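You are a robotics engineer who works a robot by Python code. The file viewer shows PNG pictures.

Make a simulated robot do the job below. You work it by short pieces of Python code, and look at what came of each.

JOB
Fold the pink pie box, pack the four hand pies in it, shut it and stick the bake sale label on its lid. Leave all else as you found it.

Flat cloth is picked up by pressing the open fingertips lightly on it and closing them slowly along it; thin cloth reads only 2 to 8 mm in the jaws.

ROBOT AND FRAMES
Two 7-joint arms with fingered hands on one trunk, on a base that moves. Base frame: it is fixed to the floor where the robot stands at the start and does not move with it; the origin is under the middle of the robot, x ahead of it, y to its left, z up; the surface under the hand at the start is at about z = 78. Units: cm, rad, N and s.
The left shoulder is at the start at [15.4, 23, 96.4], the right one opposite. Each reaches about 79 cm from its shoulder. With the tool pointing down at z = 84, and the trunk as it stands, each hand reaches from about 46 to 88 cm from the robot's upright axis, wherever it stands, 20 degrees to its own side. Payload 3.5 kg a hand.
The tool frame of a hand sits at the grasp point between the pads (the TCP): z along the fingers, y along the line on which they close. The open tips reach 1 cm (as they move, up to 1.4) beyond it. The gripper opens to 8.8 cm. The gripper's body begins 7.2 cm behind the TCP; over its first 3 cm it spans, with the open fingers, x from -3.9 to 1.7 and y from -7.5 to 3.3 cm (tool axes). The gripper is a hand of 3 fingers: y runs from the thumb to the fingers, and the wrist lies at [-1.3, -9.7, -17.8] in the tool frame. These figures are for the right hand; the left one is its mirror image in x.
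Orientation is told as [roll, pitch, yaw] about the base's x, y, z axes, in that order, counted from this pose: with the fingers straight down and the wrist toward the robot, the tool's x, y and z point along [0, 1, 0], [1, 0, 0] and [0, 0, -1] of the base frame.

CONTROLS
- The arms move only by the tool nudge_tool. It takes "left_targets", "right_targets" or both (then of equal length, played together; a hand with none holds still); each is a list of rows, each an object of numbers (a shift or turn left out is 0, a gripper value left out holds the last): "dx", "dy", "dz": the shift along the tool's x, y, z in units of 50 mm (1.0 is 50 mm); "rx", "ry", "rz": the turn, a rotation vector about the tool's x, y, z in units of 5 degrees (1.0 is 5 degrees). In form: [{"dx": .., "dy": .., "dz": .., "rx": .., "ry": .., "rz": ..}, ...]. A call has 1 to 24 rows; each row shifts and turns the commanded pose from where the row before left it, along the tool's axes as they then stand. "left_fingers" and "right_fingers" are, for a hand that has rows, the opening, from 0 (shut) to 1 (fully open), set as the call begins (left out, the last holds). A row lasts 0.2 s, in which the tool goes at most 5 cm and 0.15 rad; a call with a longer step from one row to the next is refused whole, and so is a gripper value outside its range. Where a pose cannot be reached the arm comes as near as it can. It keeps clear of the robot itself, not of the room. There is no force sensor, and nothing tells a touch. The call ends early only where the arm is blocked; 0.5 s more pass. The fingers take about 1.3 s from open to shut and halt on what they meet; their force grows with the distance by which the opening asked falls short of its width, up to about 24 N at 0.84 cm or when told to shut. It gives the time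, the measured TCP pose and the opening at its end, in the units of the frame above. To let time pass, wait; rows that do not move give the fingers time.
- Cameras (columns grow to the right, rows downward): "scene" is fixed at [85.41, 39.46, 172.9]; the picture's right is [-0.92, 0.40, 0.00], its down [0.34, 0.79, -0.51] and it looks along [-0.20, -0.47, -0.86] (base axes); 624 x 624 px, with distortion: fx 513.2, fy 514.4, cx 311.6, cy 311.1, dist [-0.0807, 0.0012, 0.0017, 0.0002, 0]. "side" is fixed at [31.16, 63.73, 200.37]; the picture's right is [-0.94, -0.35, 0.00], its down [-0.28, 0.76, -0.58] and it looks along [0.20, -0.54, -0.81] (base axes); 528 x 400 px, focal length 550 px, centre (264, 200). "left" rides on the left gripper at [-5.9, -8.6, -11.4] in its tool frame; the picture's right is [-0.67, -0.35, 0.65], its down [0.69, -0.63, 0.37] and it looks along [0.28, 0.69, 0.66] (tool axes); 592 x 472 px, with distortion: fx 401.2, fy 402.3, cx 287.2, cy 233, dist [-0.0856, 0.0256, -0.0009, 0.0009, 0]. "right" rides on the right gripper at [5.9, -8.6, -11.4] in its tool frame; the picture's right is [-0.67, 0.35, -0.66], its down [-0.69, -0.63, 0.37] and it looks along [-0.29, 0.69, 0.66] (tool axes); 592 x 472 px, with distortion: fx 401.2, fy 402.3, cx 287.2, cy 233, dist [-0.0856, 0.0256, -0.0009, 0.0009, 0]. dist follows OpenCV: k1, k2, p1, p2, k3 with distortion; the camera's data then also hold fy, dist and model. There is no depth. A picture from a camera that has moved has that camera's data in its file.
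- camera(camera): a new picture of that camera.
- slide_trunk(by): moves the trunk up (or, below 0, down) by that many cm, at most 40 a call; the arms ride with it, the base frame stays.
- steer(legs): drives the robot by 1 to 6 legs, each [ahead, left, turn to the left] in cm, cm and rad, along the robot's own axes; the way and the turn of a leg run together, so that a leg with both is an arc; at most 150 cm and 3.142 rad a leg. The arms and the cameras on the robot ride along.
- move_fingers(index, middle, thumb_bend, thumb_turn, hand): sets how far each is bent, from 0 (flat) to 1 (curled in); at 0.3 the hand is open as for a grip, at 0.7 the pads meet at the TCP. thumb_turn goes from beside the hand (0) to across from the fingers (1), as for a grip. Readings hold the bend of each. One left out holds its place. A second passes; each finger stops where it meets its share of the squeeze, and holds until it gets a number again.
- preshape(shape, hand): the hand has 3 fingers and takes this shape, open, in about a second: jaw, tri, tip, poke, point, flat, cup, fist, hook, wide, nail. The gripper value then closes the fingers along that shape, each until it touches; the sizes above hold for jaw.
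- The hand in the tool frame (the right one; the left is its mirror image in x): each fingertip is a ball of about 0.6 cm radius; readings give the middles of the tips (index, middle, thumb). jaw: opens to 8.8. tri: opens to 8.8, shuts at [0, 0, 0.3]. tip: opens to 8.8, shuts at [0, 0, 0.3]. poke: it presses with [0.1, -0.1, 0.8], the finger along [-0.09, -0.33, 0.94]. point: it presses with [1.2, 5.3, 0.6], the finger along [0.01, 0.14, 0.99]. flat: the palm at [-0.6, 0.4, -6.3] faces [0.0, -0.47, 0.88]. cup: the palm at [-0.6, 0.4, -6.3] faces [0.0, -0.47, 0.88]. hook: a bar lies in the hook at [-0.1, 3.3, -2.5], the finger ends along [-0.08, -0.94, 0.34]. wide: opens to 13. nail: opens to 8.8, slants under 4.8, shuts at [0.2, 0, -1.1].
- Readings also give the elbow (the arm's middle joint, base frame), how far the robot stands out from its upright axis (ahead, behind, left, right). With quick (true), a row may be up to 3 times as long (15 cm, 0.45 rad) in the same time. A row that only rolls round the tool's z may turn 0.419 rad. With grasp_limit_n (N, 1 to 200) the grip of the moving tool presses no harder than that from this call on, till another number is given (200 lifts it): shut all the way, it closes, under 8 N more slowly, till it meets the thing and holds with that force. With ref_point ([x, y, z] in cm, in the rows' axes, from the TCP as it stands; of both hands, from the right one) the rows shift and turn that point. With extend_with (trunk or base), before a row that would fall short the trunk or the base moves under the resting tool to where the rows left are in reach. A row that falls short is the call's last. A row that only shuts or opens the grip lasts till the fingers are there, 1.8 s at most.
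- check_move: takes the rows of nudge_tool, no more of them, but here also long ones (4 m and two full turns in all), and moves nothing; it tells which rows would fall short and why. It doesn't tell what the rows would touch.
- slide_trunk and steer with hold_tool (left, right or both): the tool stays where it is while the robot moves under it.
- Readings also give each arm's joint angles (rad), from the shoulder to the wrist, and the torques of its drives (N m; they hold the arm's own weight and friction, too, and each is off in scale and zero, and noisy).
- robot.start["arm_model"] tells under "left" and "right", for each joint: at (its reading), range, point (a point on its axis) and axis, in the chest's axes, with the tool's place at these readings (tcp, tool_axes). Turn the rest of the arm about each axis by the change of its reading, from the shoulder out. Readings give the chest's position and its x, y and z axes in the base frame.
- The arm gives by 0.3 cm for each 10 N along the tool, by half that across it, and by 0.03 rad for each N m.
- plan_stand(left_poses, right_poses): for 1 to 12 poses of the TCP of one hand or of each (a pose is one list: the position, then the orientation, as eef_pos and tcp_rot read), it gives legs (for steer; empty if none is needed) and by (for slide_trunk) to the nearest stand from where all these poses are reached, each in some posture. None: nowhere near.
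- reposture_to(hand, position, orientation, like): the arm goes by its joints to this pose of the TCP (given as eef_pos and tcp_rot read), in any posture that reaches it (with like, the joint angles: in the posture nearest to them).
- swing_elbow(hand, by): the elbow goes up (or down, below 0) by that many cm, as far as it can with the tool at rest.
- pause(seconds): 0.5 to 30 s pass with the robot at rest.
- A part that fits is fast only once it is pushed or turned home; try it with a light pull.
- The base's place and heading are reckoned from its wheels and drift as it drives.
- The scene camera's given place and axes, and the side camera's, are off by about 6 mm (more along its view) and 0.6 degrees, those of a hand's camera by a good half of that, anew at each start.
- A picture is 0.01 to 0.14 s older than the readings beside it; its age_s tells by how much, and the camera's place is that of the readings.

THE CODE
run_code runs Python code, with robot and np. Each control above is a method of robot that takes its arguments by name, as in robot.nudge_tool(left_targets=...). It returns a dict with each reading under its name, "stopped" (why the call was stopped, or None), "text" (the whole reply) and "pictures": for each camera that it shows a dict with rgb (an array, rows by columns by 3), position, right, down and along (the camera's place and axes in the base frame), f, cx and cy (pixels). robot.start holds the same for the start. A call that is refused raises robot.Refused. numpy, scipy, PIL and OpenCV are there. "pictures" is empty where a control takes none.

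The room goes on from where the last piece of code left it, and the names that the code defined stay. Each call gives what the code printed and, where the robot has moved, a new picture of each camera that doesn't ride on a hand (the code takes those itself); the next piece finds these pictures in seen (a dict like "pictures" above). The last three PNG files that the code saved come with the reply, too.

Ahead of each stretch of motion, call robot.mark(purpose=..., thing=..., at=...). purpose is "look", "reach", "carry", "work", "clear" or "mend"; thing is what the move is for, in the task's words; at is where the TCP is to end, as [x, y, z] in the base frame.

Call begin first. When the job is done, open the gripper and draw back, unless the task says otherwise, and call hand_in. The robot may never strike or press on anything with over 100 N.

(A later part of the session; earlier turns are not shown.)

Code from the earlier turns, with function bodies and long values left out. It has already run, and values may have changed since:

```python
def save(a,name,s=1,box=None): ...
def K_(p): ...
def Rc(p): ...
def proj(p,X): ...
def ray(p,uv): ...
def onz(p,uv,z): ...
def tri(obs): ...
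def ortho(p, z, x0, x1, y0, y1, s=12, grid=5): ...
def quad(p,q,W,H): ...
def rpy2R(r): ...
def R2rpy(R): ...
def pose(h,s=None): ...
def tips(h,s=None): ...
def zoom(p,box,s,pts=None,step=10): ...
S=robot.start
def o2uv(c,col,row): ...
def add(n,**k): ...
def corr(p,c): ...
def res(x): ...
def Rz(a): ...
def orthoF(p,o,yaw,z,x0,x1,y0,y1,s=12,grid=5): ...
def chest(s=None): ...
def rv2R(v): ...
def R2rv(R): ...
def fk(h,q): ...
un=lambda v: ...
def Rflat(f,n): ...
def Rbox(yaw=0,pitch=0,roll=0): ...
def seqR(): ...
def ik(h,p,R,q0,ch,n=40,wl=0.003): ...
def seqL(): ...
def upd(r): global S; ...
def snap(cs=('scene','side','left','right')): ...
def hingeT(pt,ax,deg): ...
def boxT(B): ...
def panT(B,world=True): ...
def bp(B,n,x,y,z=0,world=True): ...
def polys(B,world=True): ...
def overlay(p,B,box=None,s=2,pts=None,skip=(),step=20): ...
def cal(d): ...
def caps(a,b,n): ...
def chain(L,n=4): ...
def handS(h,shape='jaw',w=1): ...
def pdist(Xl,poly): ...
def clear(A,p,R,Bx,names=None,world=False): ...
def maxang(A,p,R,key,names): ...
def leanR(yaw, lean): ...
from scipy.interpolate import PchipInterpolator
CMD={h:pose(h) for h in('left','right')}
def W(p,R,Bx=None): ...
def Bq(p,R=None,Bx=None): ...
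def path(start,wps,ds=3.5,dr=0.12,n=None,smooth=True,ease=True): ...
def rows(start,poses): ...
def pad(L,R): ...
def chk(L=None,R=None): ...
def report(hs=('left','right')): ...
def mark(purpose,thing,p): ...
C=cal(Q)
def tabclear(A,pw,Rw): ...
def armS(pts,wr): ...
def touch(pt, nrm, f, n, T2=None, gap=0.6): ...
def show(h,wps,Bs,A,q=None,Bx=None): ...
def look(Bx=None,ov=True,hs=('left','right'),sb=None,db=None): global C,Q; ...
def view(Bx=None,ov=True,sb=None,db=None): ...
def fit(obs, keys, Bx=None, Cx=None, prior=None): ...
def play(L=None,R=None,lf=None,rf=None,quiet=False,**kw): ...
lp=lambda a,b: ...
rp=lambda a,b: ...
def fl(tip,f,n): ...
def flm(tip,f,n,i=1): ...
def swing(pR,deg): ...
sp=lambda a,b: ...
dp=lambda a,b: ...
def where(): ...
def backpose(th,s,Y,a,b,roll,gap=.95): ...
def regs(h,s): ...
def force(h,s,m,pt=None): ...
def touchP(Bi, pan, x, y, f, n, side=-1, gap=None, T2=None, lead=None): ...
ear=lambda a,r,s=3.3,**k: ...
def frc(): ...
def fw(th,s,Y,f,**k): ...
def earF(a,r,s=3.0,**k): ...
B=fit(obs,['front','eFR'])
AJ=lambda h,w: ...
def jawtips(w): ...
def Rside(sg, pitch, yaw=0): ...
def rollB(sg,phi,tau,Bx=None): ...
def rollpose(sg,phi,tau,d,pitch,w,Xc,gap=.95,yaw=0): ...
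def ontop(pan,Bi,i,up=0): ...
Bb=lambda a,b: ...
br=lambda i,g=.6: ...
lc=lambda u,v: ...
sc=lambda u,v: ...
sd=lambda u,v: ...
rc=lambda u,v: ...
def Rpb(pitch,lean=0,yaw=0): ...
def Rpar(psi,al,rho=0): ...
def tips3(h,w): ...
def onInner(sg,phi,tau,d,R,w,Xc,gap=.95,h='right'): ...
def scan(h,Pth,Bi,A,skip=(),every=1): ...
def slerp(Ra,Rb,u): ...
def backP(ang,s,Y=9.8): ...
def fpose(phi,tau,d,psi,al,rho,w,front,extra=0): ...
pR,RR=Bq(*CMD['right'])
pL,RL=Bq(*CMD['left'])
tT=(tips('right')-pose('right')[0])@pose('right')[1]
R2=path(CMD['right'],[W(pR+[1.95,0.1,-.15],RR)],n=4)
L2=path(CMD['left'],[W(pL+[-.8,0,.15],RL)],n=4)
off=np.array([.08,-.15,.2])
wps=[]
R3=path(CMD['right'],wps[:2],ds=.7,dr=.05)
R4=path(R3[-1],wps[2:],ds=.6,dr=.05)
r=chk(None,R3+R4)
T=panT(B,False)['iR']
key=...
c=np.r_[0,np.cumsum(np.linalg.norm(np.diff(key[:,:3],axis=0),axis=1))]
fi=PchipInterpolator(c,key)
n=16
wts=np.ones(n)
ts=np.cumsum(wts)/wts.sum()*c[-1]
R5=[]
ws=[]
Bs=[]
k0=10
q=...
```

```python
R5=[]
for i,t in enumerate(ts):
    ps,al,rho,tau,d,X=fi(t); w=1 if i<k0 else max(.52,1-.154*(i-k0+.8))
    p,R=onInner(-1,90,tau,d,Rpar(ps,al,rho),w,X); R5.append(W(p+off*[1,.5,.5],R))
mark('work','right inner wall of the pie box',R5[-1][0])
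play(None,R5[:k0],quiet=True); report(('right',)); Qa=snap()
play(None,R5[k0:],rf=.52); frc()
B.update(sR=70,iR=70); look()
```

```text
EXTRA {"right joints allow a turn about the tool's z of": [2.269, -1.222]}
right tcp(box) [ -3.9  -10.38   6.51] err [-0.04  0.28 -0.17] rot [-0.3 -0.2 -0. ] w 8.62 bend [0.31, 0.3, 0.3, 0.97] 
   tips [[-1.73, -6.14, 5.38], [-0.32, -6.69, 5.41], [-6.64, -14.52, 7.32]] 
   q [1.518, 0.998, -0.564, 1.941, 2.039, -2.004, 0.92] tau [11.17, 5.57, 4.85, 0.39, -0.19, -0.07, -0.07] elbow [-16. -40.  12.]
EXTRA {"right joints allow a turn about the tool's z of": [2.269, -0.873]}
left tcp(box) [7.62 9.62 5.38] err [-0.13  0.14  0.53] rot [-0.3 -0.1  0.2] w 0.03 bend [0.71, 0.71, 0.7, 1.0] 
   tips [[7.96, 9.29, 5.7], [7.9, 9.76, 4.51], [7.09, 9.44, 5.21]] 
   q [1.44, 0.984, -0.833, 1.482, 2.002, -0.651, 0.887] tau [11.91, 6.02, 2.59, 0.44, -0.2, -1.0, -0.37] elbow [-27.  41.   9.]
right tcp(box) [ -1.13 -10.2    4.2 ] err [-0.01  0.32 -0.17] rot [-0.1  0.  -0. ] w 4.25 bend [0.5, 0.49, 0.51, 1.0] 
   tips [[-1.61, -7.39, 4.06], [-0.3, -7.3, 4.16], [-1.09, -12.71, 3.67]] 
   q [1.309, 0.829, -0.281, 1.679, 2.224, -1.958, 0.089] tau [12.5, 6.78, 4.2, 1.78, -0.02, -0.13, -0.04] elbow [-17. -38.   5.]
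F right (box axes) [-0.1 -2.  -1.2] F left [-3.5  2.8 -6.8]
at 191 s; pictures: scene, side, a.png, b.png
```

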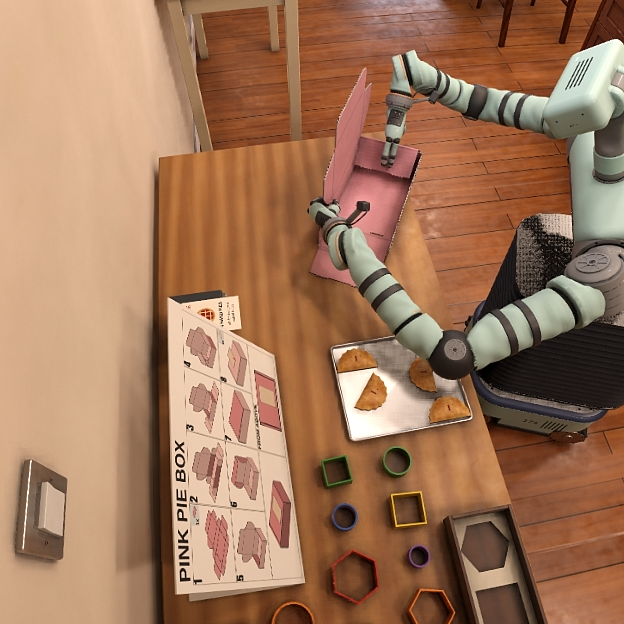

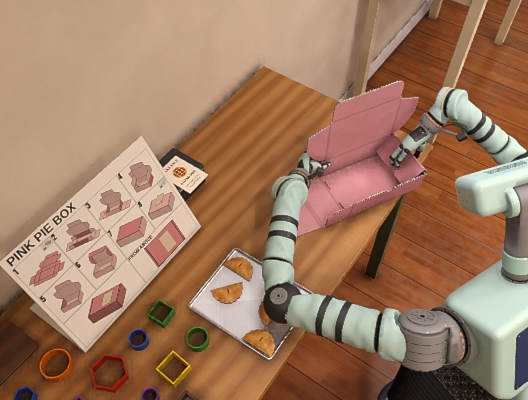

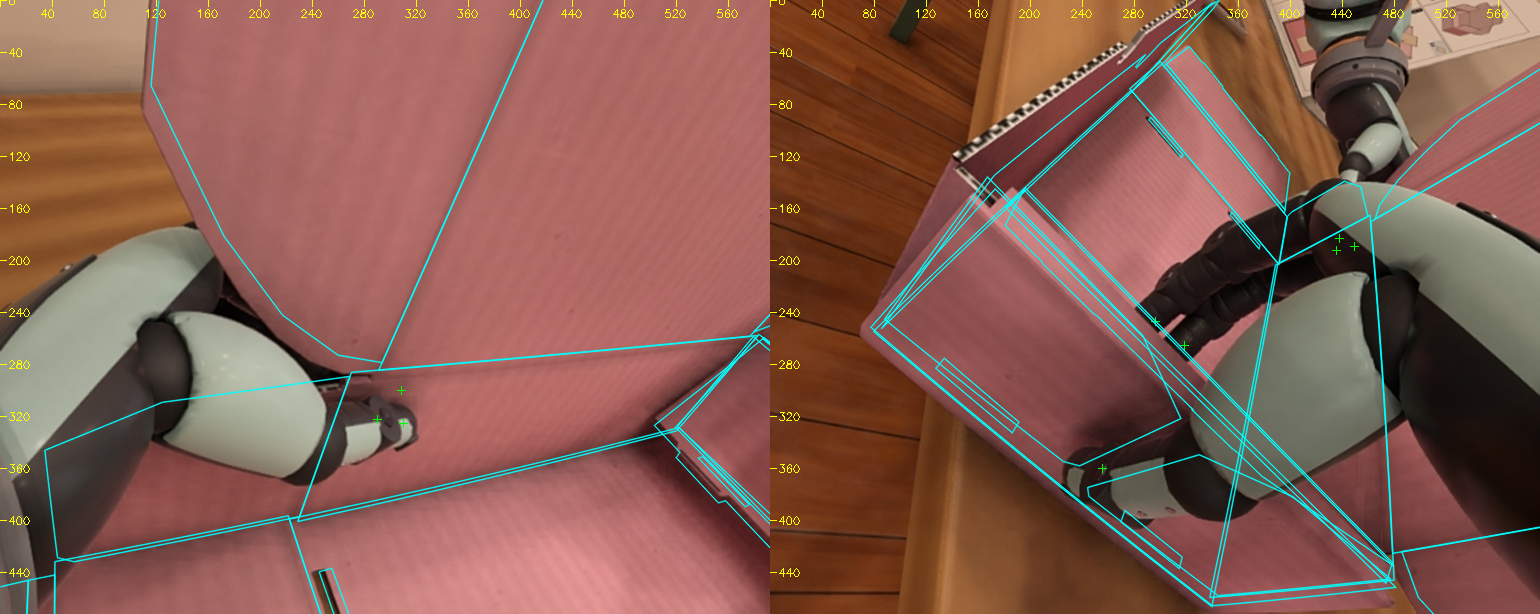

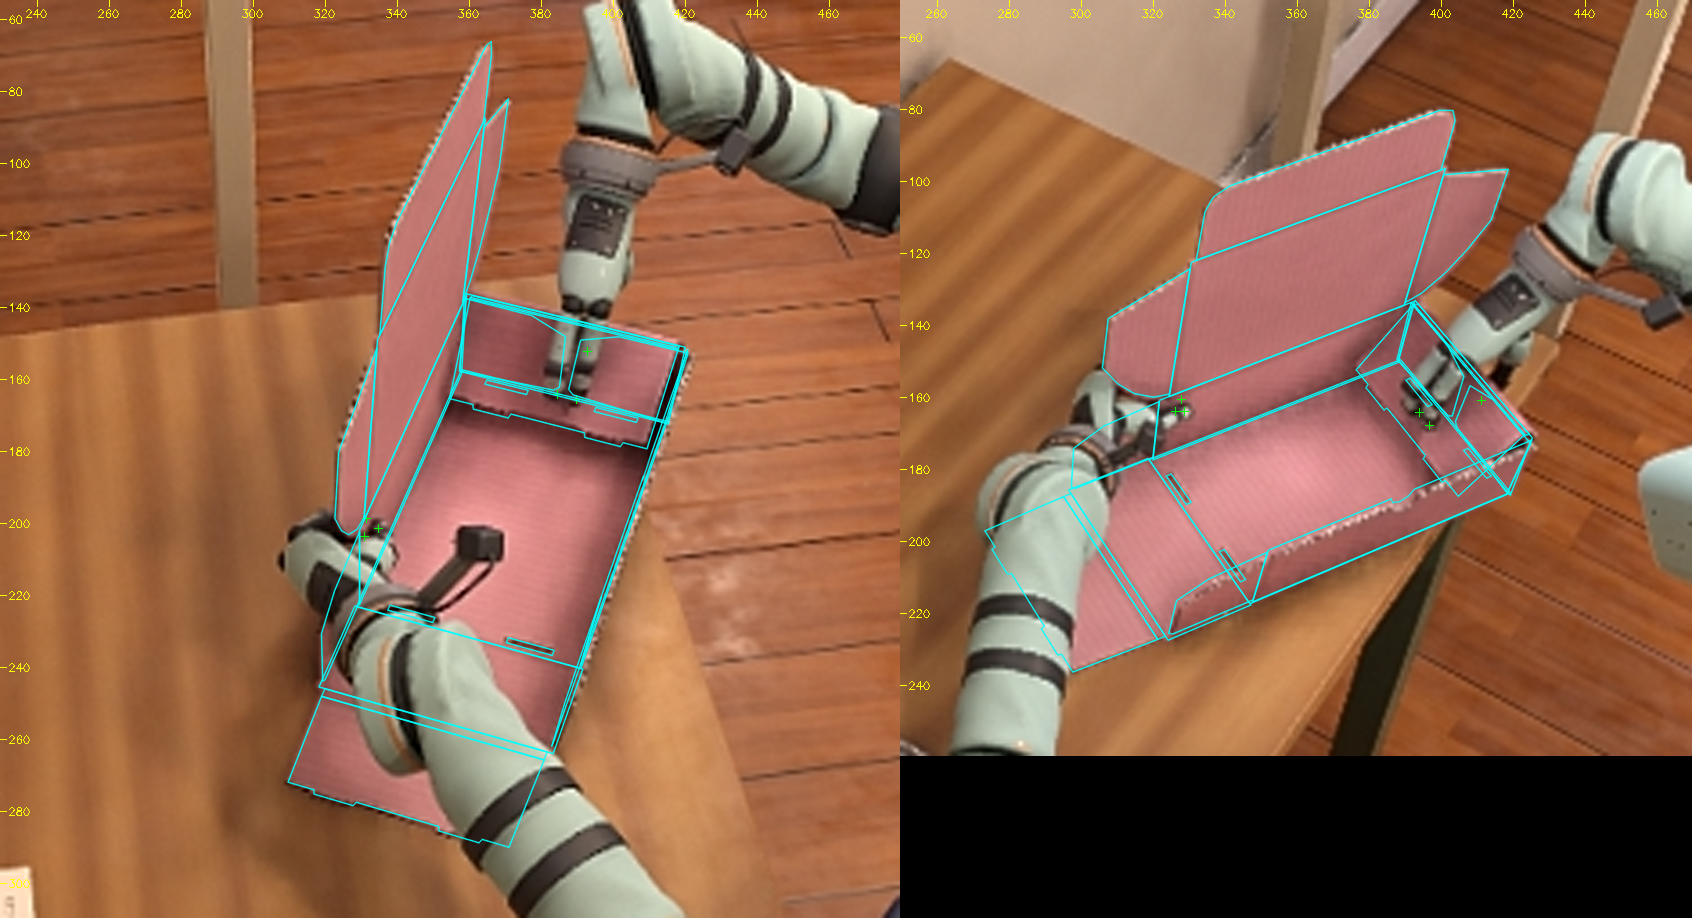

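```python
R6=path(CMD['right'],[W(np.array([-1.05,-11.75,3.3]),Rpar(90,2))],n=4)
R6+= [R6[-1]]*2
mark('work','right inner wall of the pie box',R6[-1][0])
play(None,R6,rf=0); frc()
B.update(sR=89,iR=89,front=84); look()
```

```text
EXTRA {"right joints allow a turn about the tool's z of": [2.269, -0.873]}
left tcp(box) [7.6  9.61 5.38] err [-0.15  0.13  0.53] rot [-0.3 -0.1  0.2] w 0.03 bend [0.71, 0.71, 0.7, 1.0] 
   tips [[7.94, 9.29, 5.7], [7.88, 9.75, 4.51], [7.07, 9.44, 5.21]] 
   q [1.44, 0.983, -0.833, 1.482, 2.002, -0.651, 0.885] tau [12.4, 6.02, 2.65, 0.49, -0.2, -0.97, -0.36] elbow [-27.  41.   9.]
right tcp(box) [ -1.2  -11.44   3.15] err [-0.15  0.31 -0.15] rot [-0.2 -0.   0.1] w 3.22 bend [0.48, 0.49, 0.64, 1.0] 
   tips [[-1.62, -8.59, 2.95], [-0.37, -8.54, 2.95], [-1.3, -12.88, 2.82]] 
   q [1.306, 0.855, -0.307, 1.679, 2.227, -1.983, 0.091] tau [12.04, 6.62, 4.32, 1.78, -0.09, -0.1, -0.04] elbow [-18. -39.   6.]
F right (box axes) [ 0.3 -1.3 -1.7] F left [-3.4  2.7 -6.6]
at 193 s; pictures: scene, side, a.png, b.png
```

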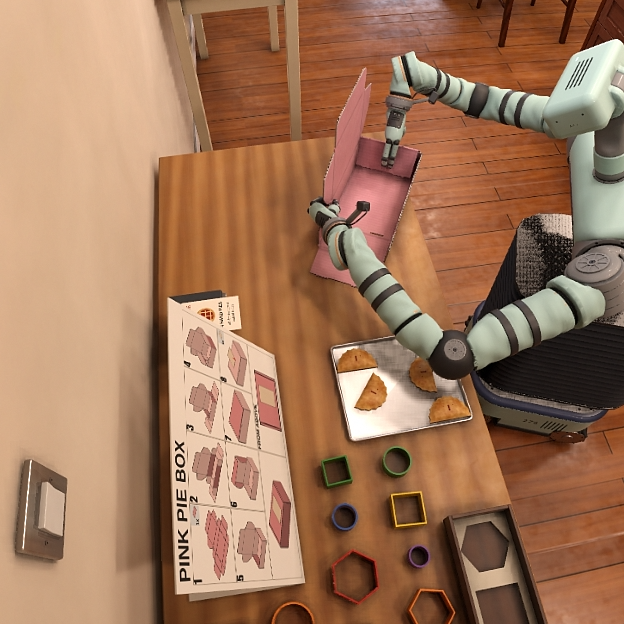

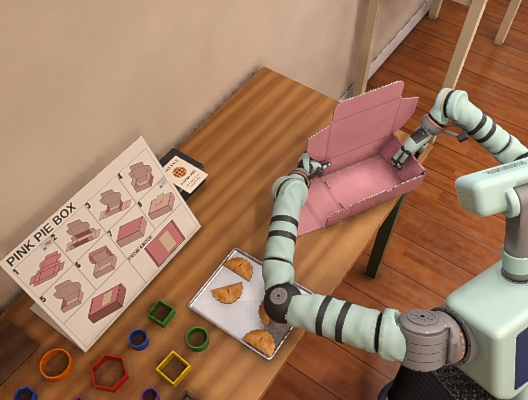

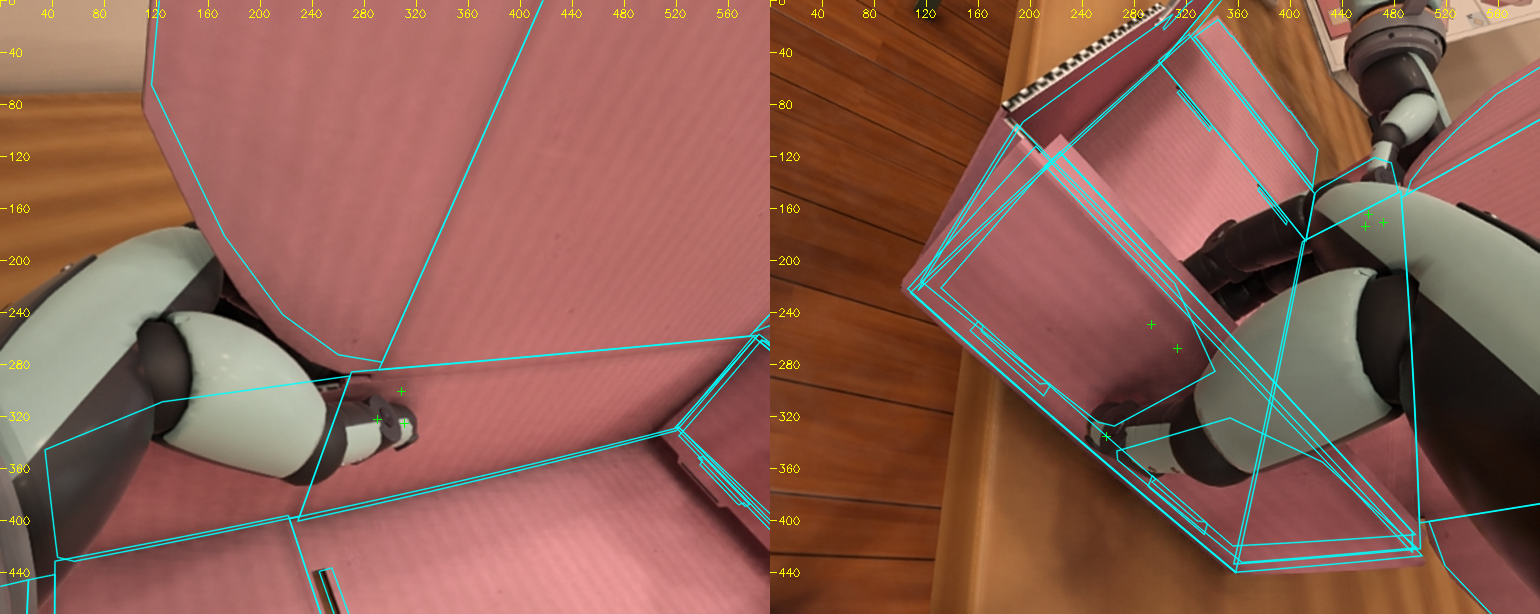

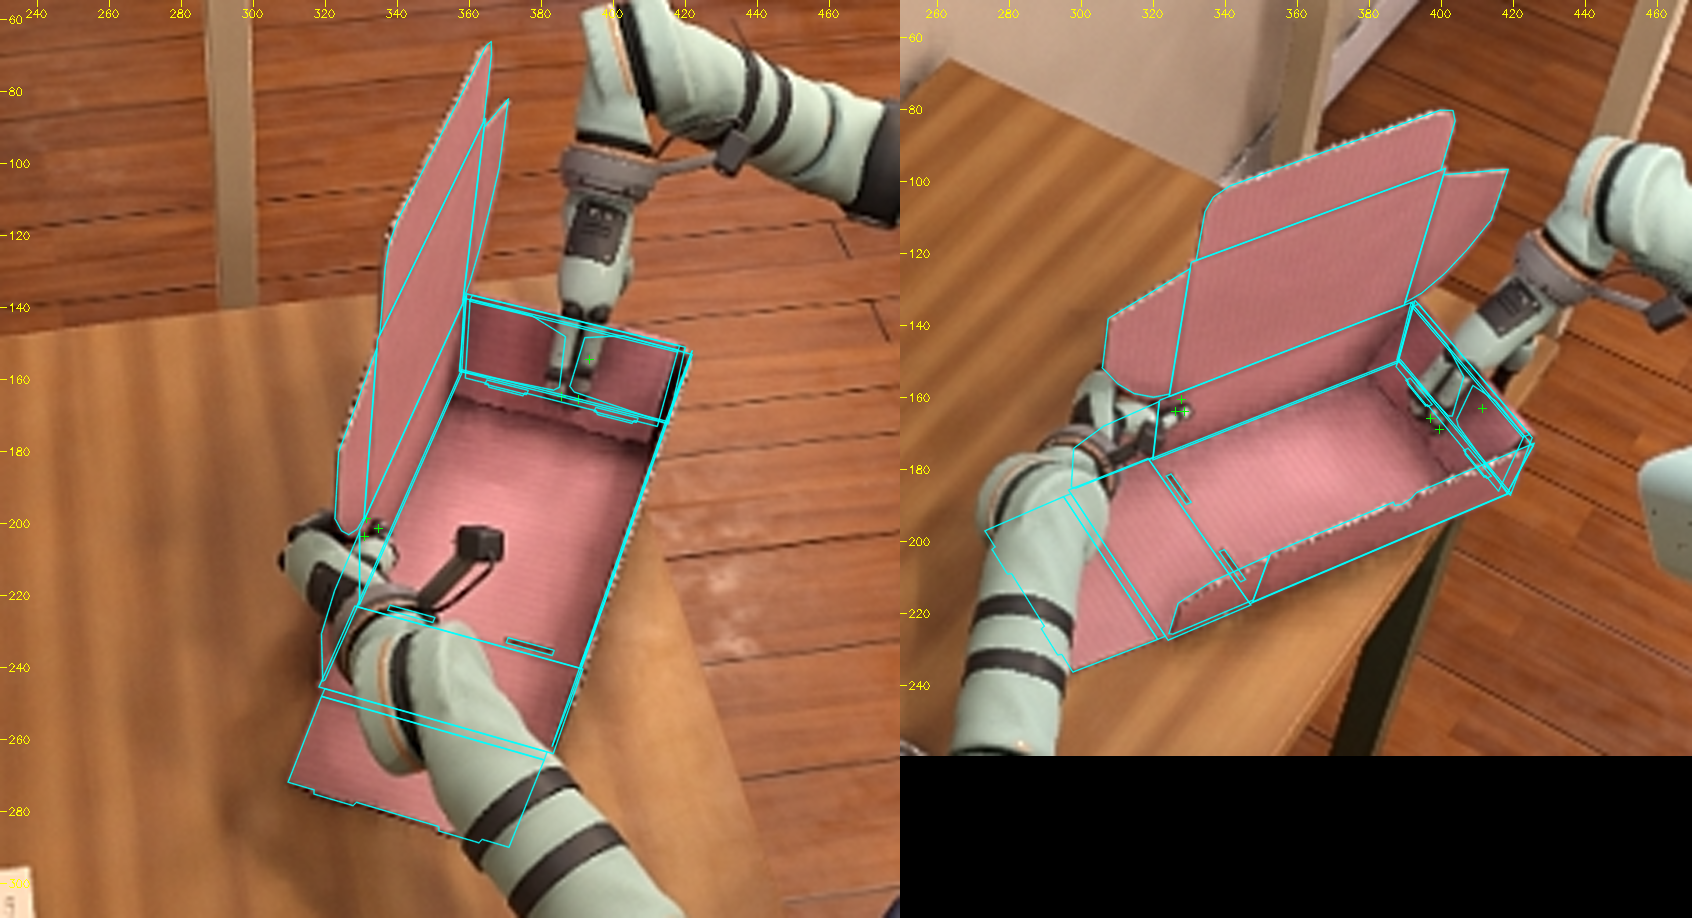

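```python
r=upd(robot.move_fingers(index=.75,middle=.75,thumb_bend=.70,hand='right'))
print({k:v for k,v in r.items() if k not in robot.start})
report(('right',)); frc(); look()
```

```text
{}
right tcp(box) [ -1.22 -11.81   3.01] err [-0.17 -0.06 -0.29] rot [-0.3  0.1  0.1] w 1.38 bend [0.55, 0.54, 0.74, 1.0] 
   tips [[-1.73, -9.58, 2.68], [-0.28, -9.54, 2.55], [-1.16, -12.38, 2.65]] 
   q [1.302, 0.859, -0.307, 1.679, 2.229, -1.984, 0.091] tau [14.28, 4.11, 4.68, 2.08, 0.13, 1.12, -0.02] elbow [-18. -39.   5.]
F right (box axes) [ 3.4  6.  -0.4] F left [-2.4 -0.8 -6.4]
at 194 s; pictures: scene, side, a.png, b.png
```

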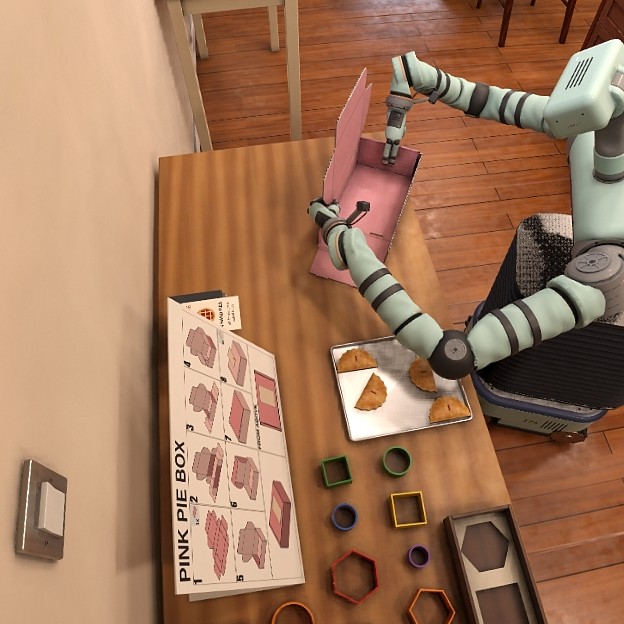

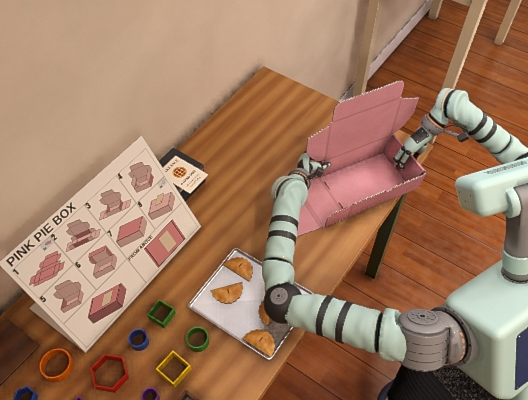

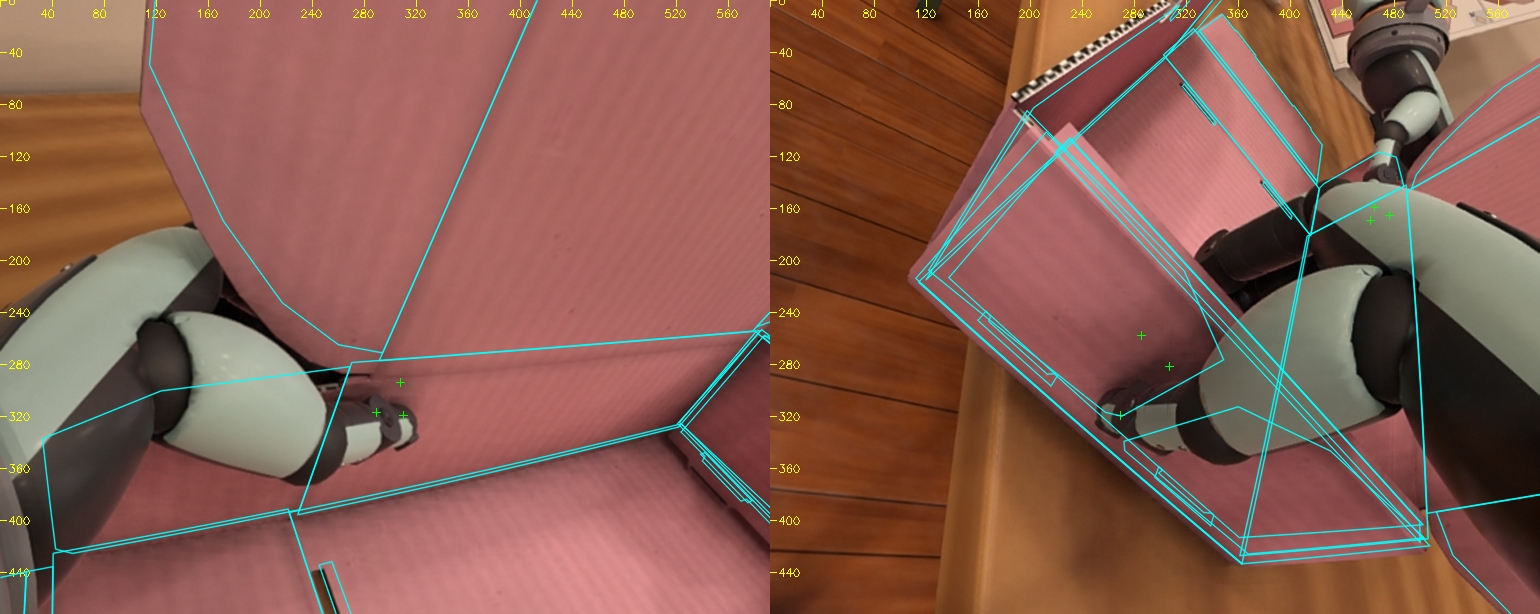

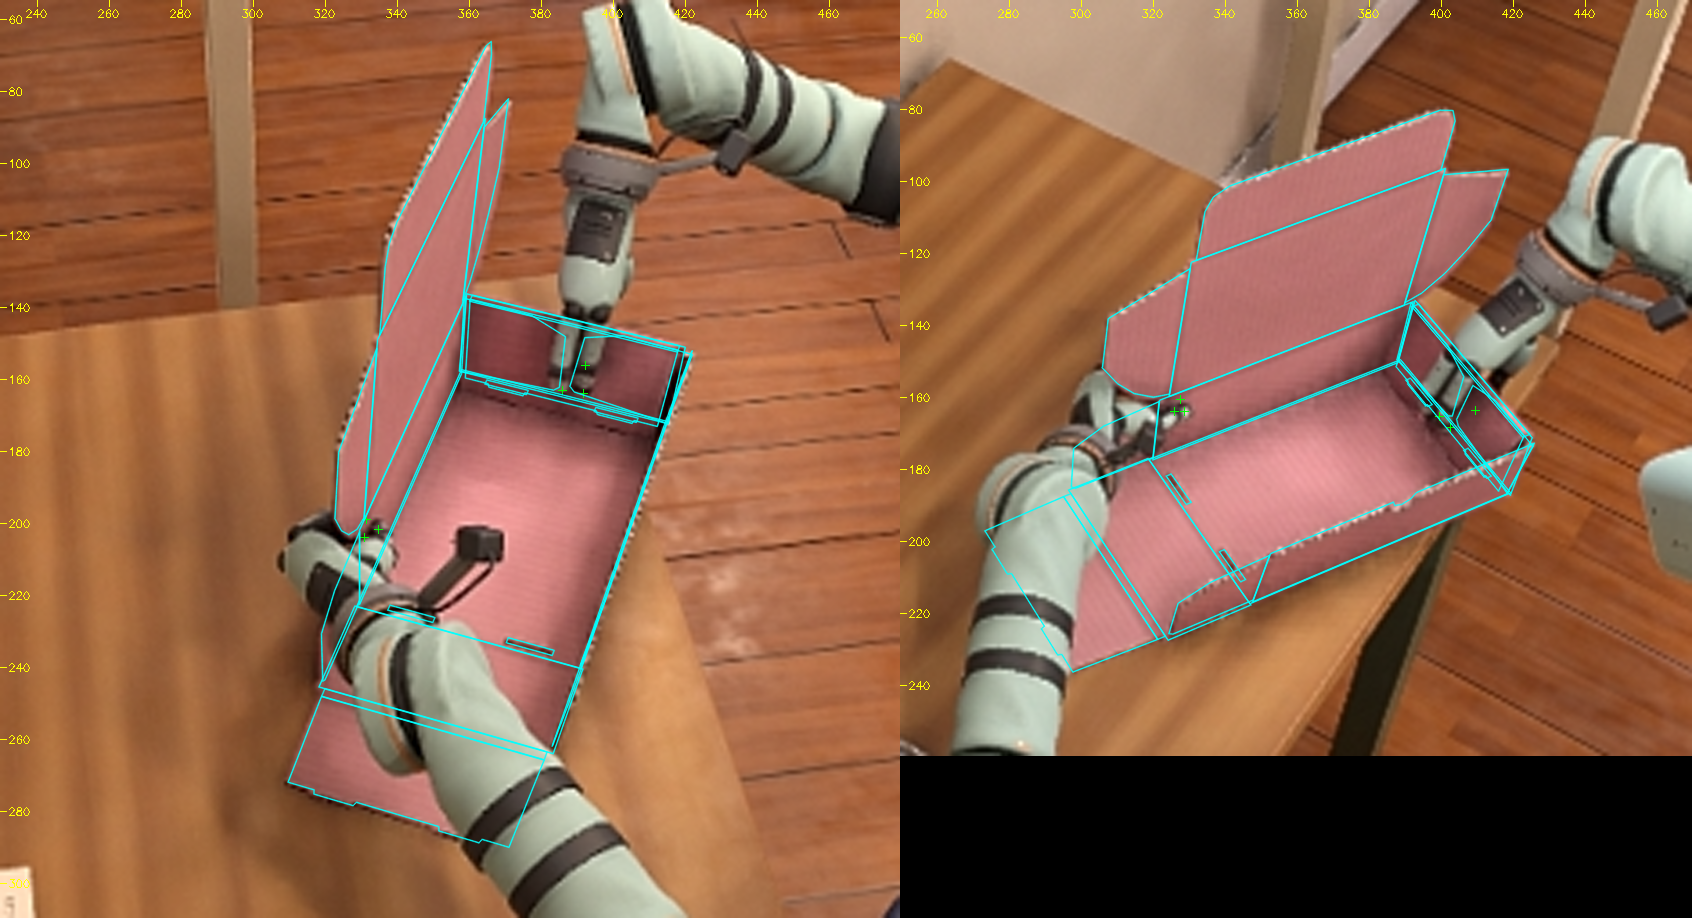

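```python
def zz(Bx=None):
    a=overlay(C['left'],None,(470,230,592,440),4.5,None); b=overlay(C['left'],Bx or B,(470,230,592,440),4.5,None)
    c=overlay(C['right'],None,(90,40,330,250),4.5,None)
    save(np.hstack([br(a,.55),br(b,.55),br(c,.8)[:,:700]]),'a.png')
    a=overlay(C['scene'],None,(345,125,435,190),10,None); b=overlay(C['side'],None,(370,130,440,195),10,None)
    save(np.hstack([br(a,.55),br(b,.55)]),'b.png')
zz()
```

```text
at 194 s; pictures: a.png, b.png
```

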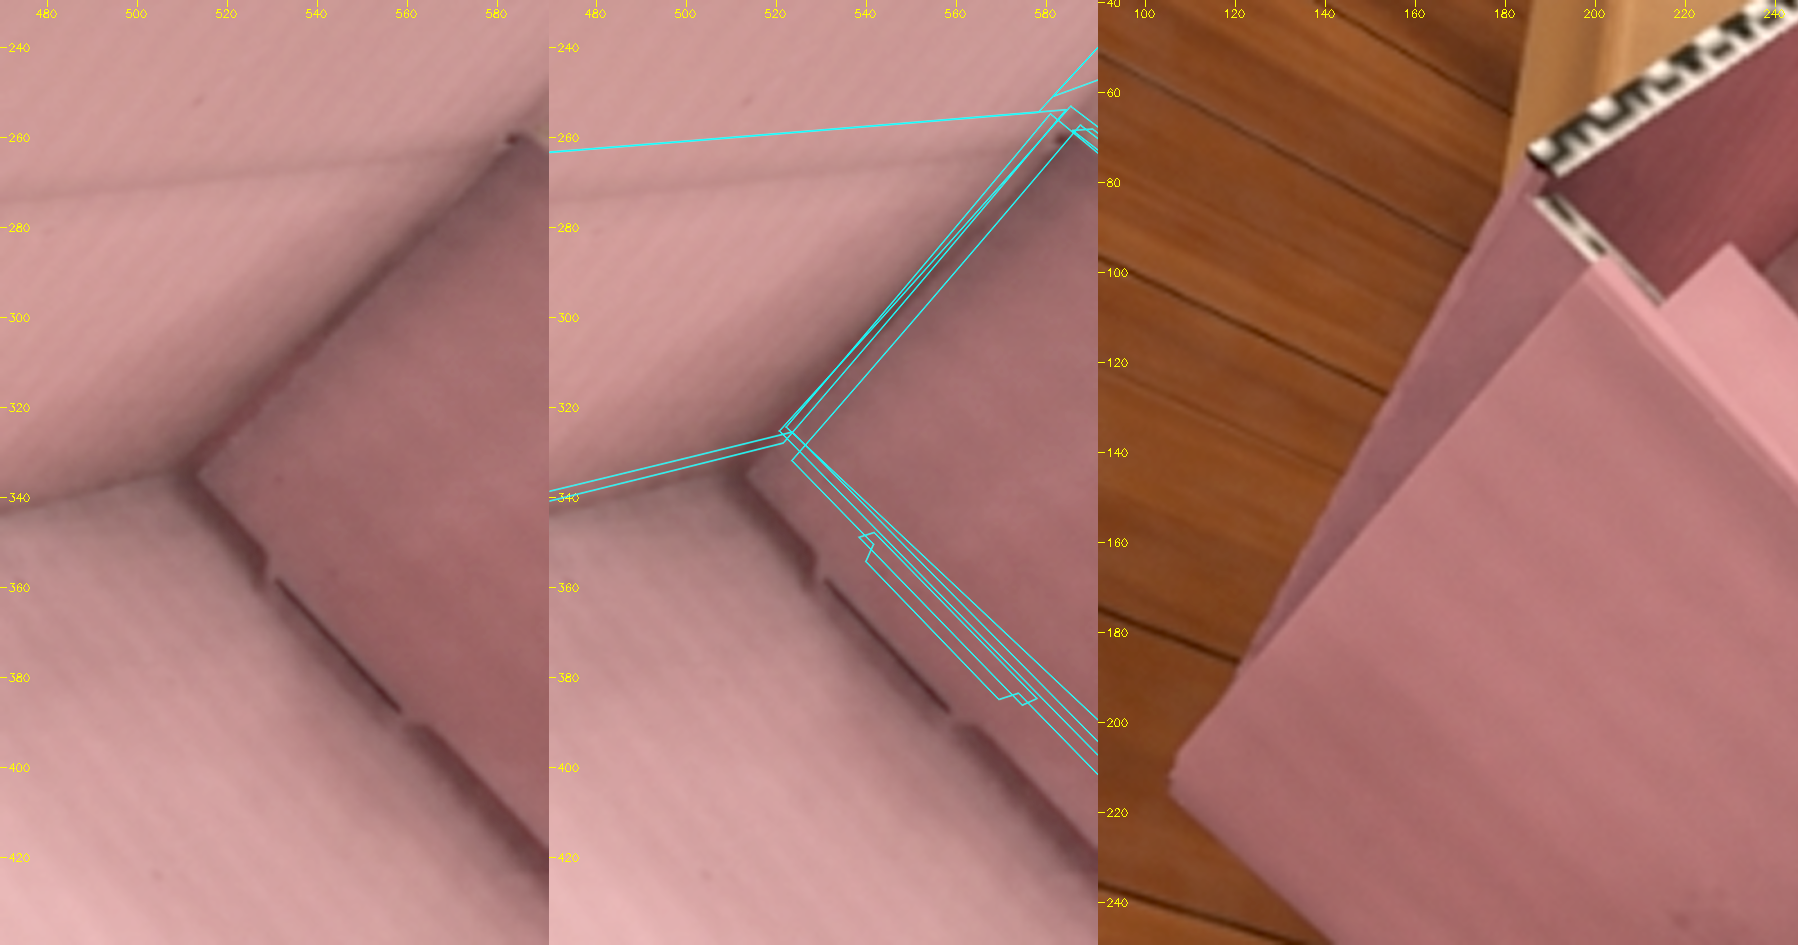

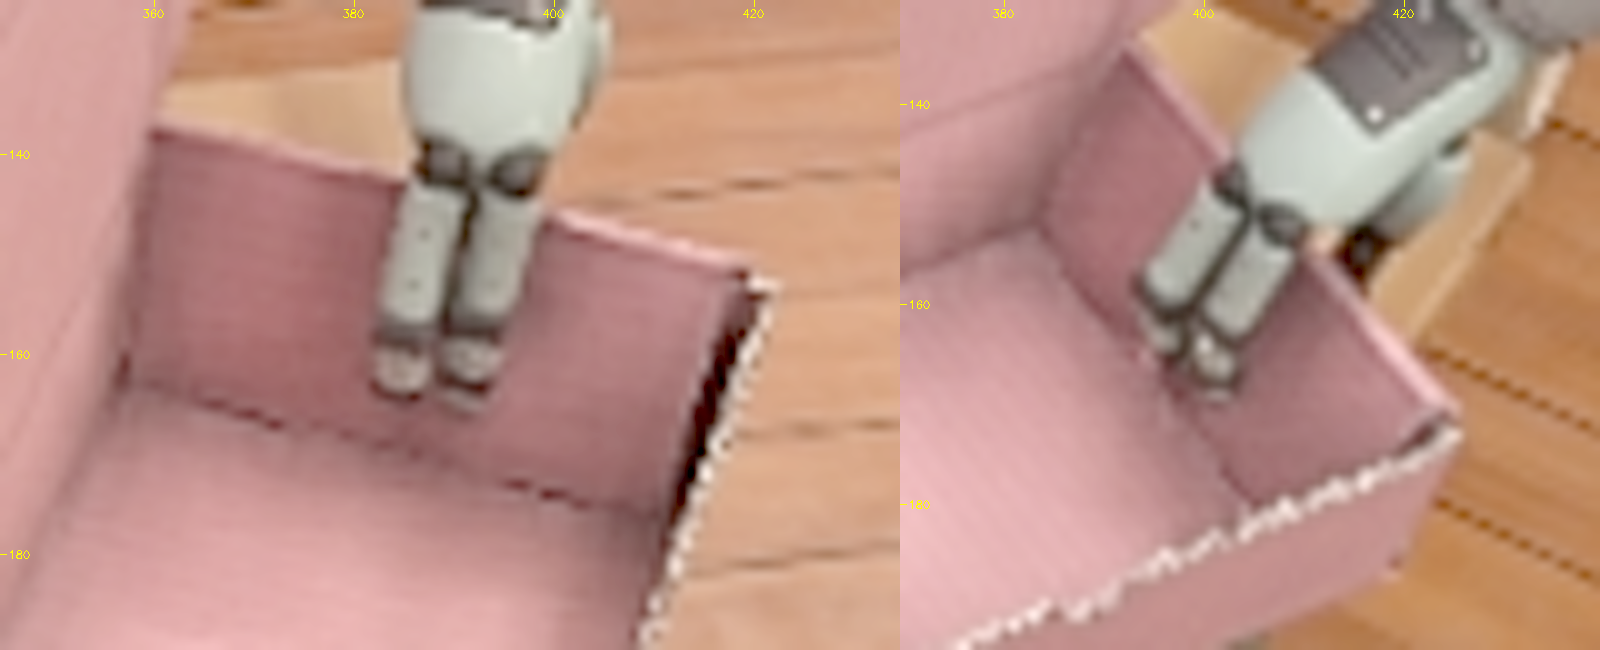

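```python
r=upd(robot.move_fingers(index=.9,middle=.9,hand='right'))
print(r['text'][:200]); print({k:v for k,v in r.items() if k not in robot.start})
report(('right',)); frc(); Q=snap(); C=cal(Q); zz()
```

```text
time: 195.1
left_eef_pos: [49.05, -33.75, 83.67]
left_tcp_rot: [-1.102, -0.011, -0.795]
left_width: 0.03
left_shape: jaw
left_bend: [0.71, 0.71, 0.7, 1.0]
left_fingertips: [[-0.42, 0.36, 0.14], [0.85,
{}
right tcp(box) [ -1.01 -11.62   3.05] err [ 0.04  0.13 -0.25] rot [-0.2  0.1 -0.1] w 1.17 bend [0.58, 0.59, 0.71, 1.0] 
   tips [[-1.52, -10.0, 2.69], [-0.05, -9.93, 2.6], [-0.7, -12.46, 2.6]] 
   q [1.304, 0.855, -0.307, 1.679, 2.225, -1.983, 0.093] tau [12.99, 6.19, 4.34, 1.73, 0.16, 0.26, -0.02] elbow [-18. -38.   5.]
F right (box axes) [ 0.4  0.4 -0.8] F left [-3.   1.  -6.1]
at 195 s; pictures: scene, side, a.png, b.png
```

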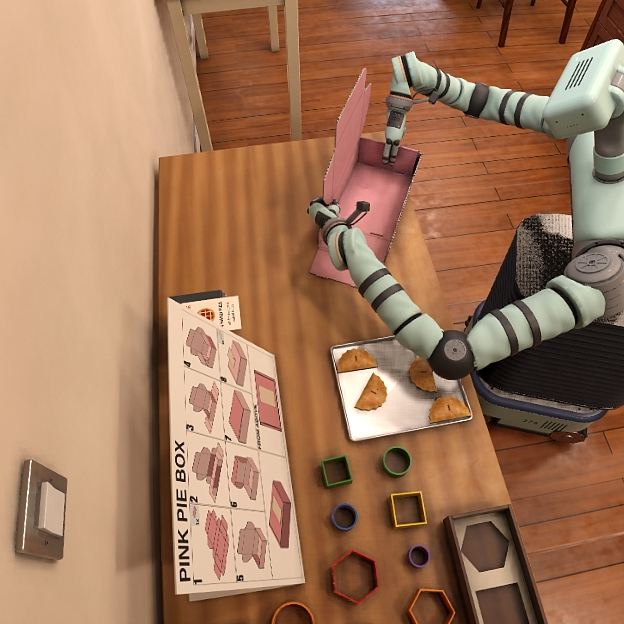

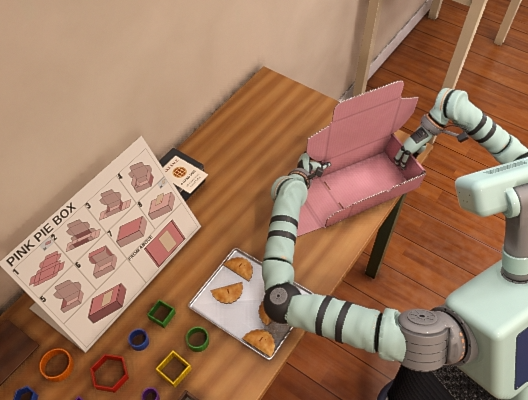

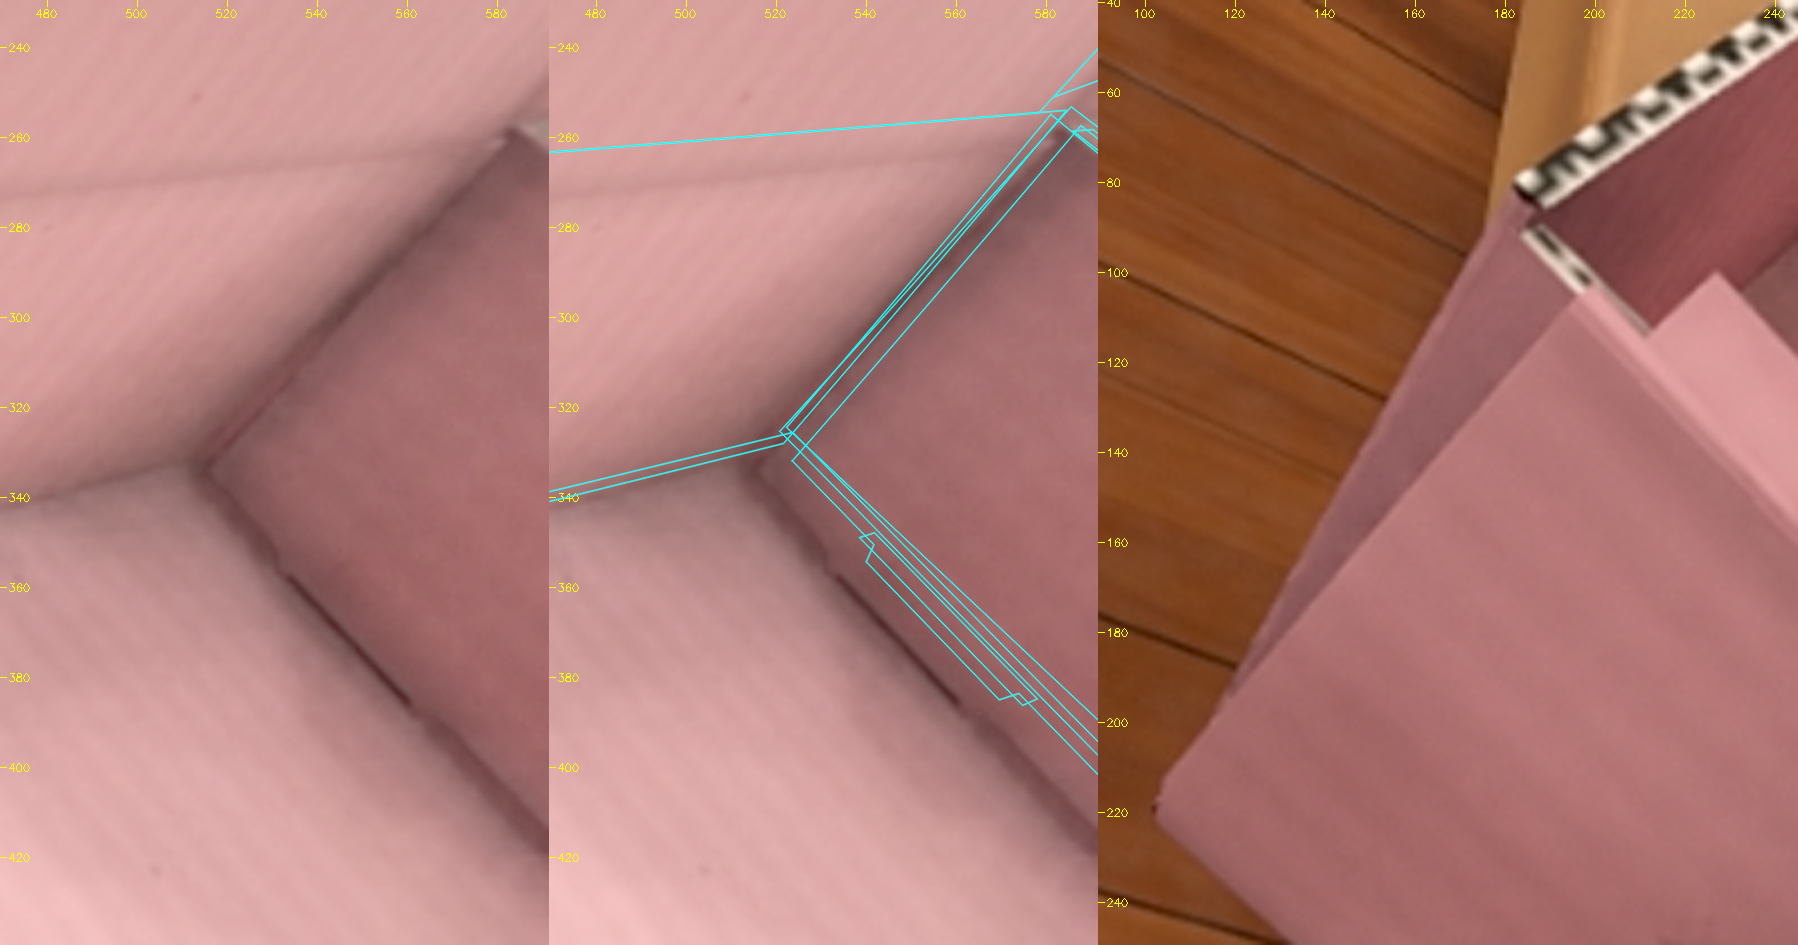

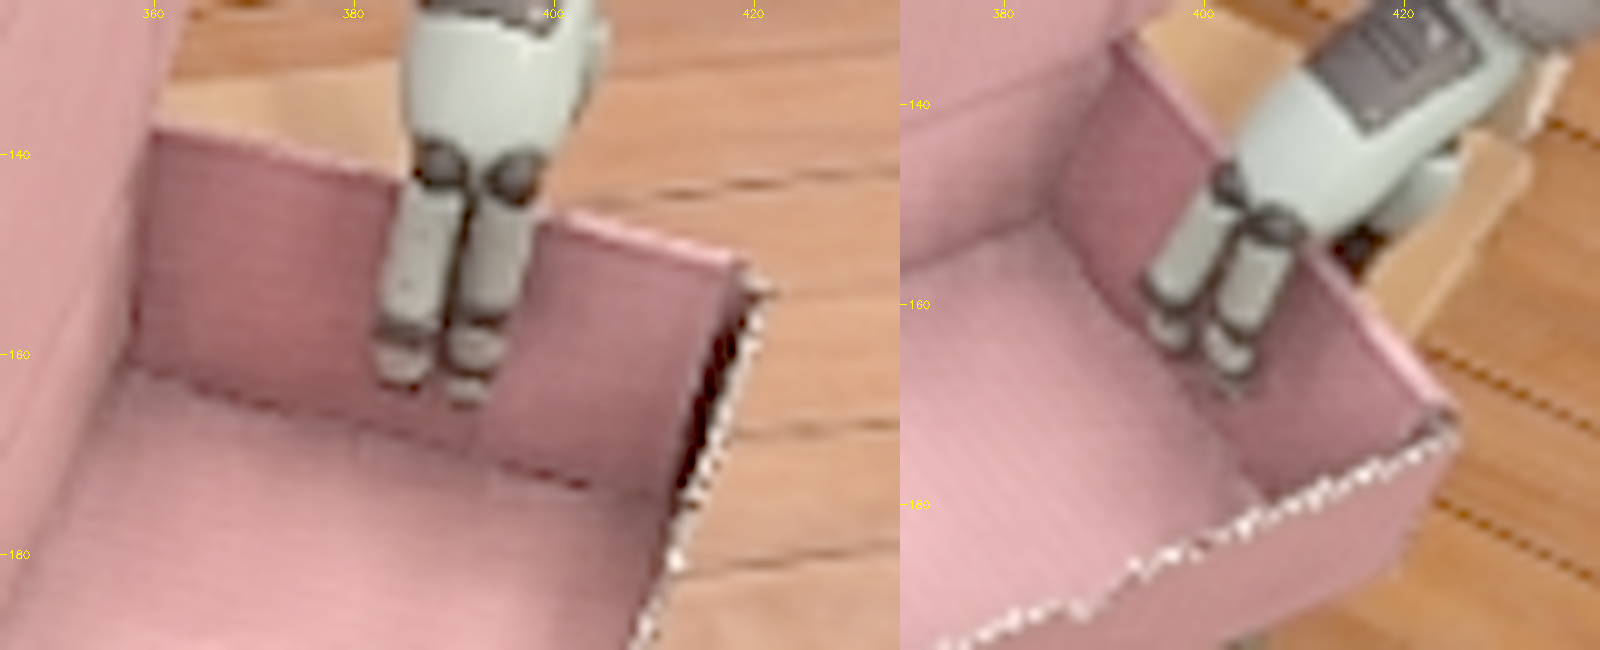

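```python
pR,RR=Bq(*CMD['right'])
play(None,[W(pR+[0,.15,.1],RR)]*4,rf=0,quiet=True)
report(('right',)); frc(); Q=snap(); C=cal(Q); zz()
```

```text
EXTRA {"right joints allow a turn about the tool's z of": [2.269, -0.873]}
right tcp(box) [ -1.04 -11.58   2.96] err [ 0.01  0.02 -0.44] rot [-0.6  0.1 -0.1] w 0.13 bend [0.66, 0.66, 0.7, 1.0] 
   tips [[-1.43, -10.64, 2.6], [-0.09, -10.58, 2.73], [-0.89, -12.14, 2.72]] 
   q [1.306, 0.857, -0.311, 1.681, 2.227, -1.984, 0.094] tau [14.52, 4.41, 5.23, 2.45, 0.39, 1.26, -0.07] elbow [-18. -39.   6.]
F right (box axes) [2.8 6.  1.3] F left [-3.2 -1.  -6.2]
at 196 s; pictures: scene, side, a.png, b.png
```

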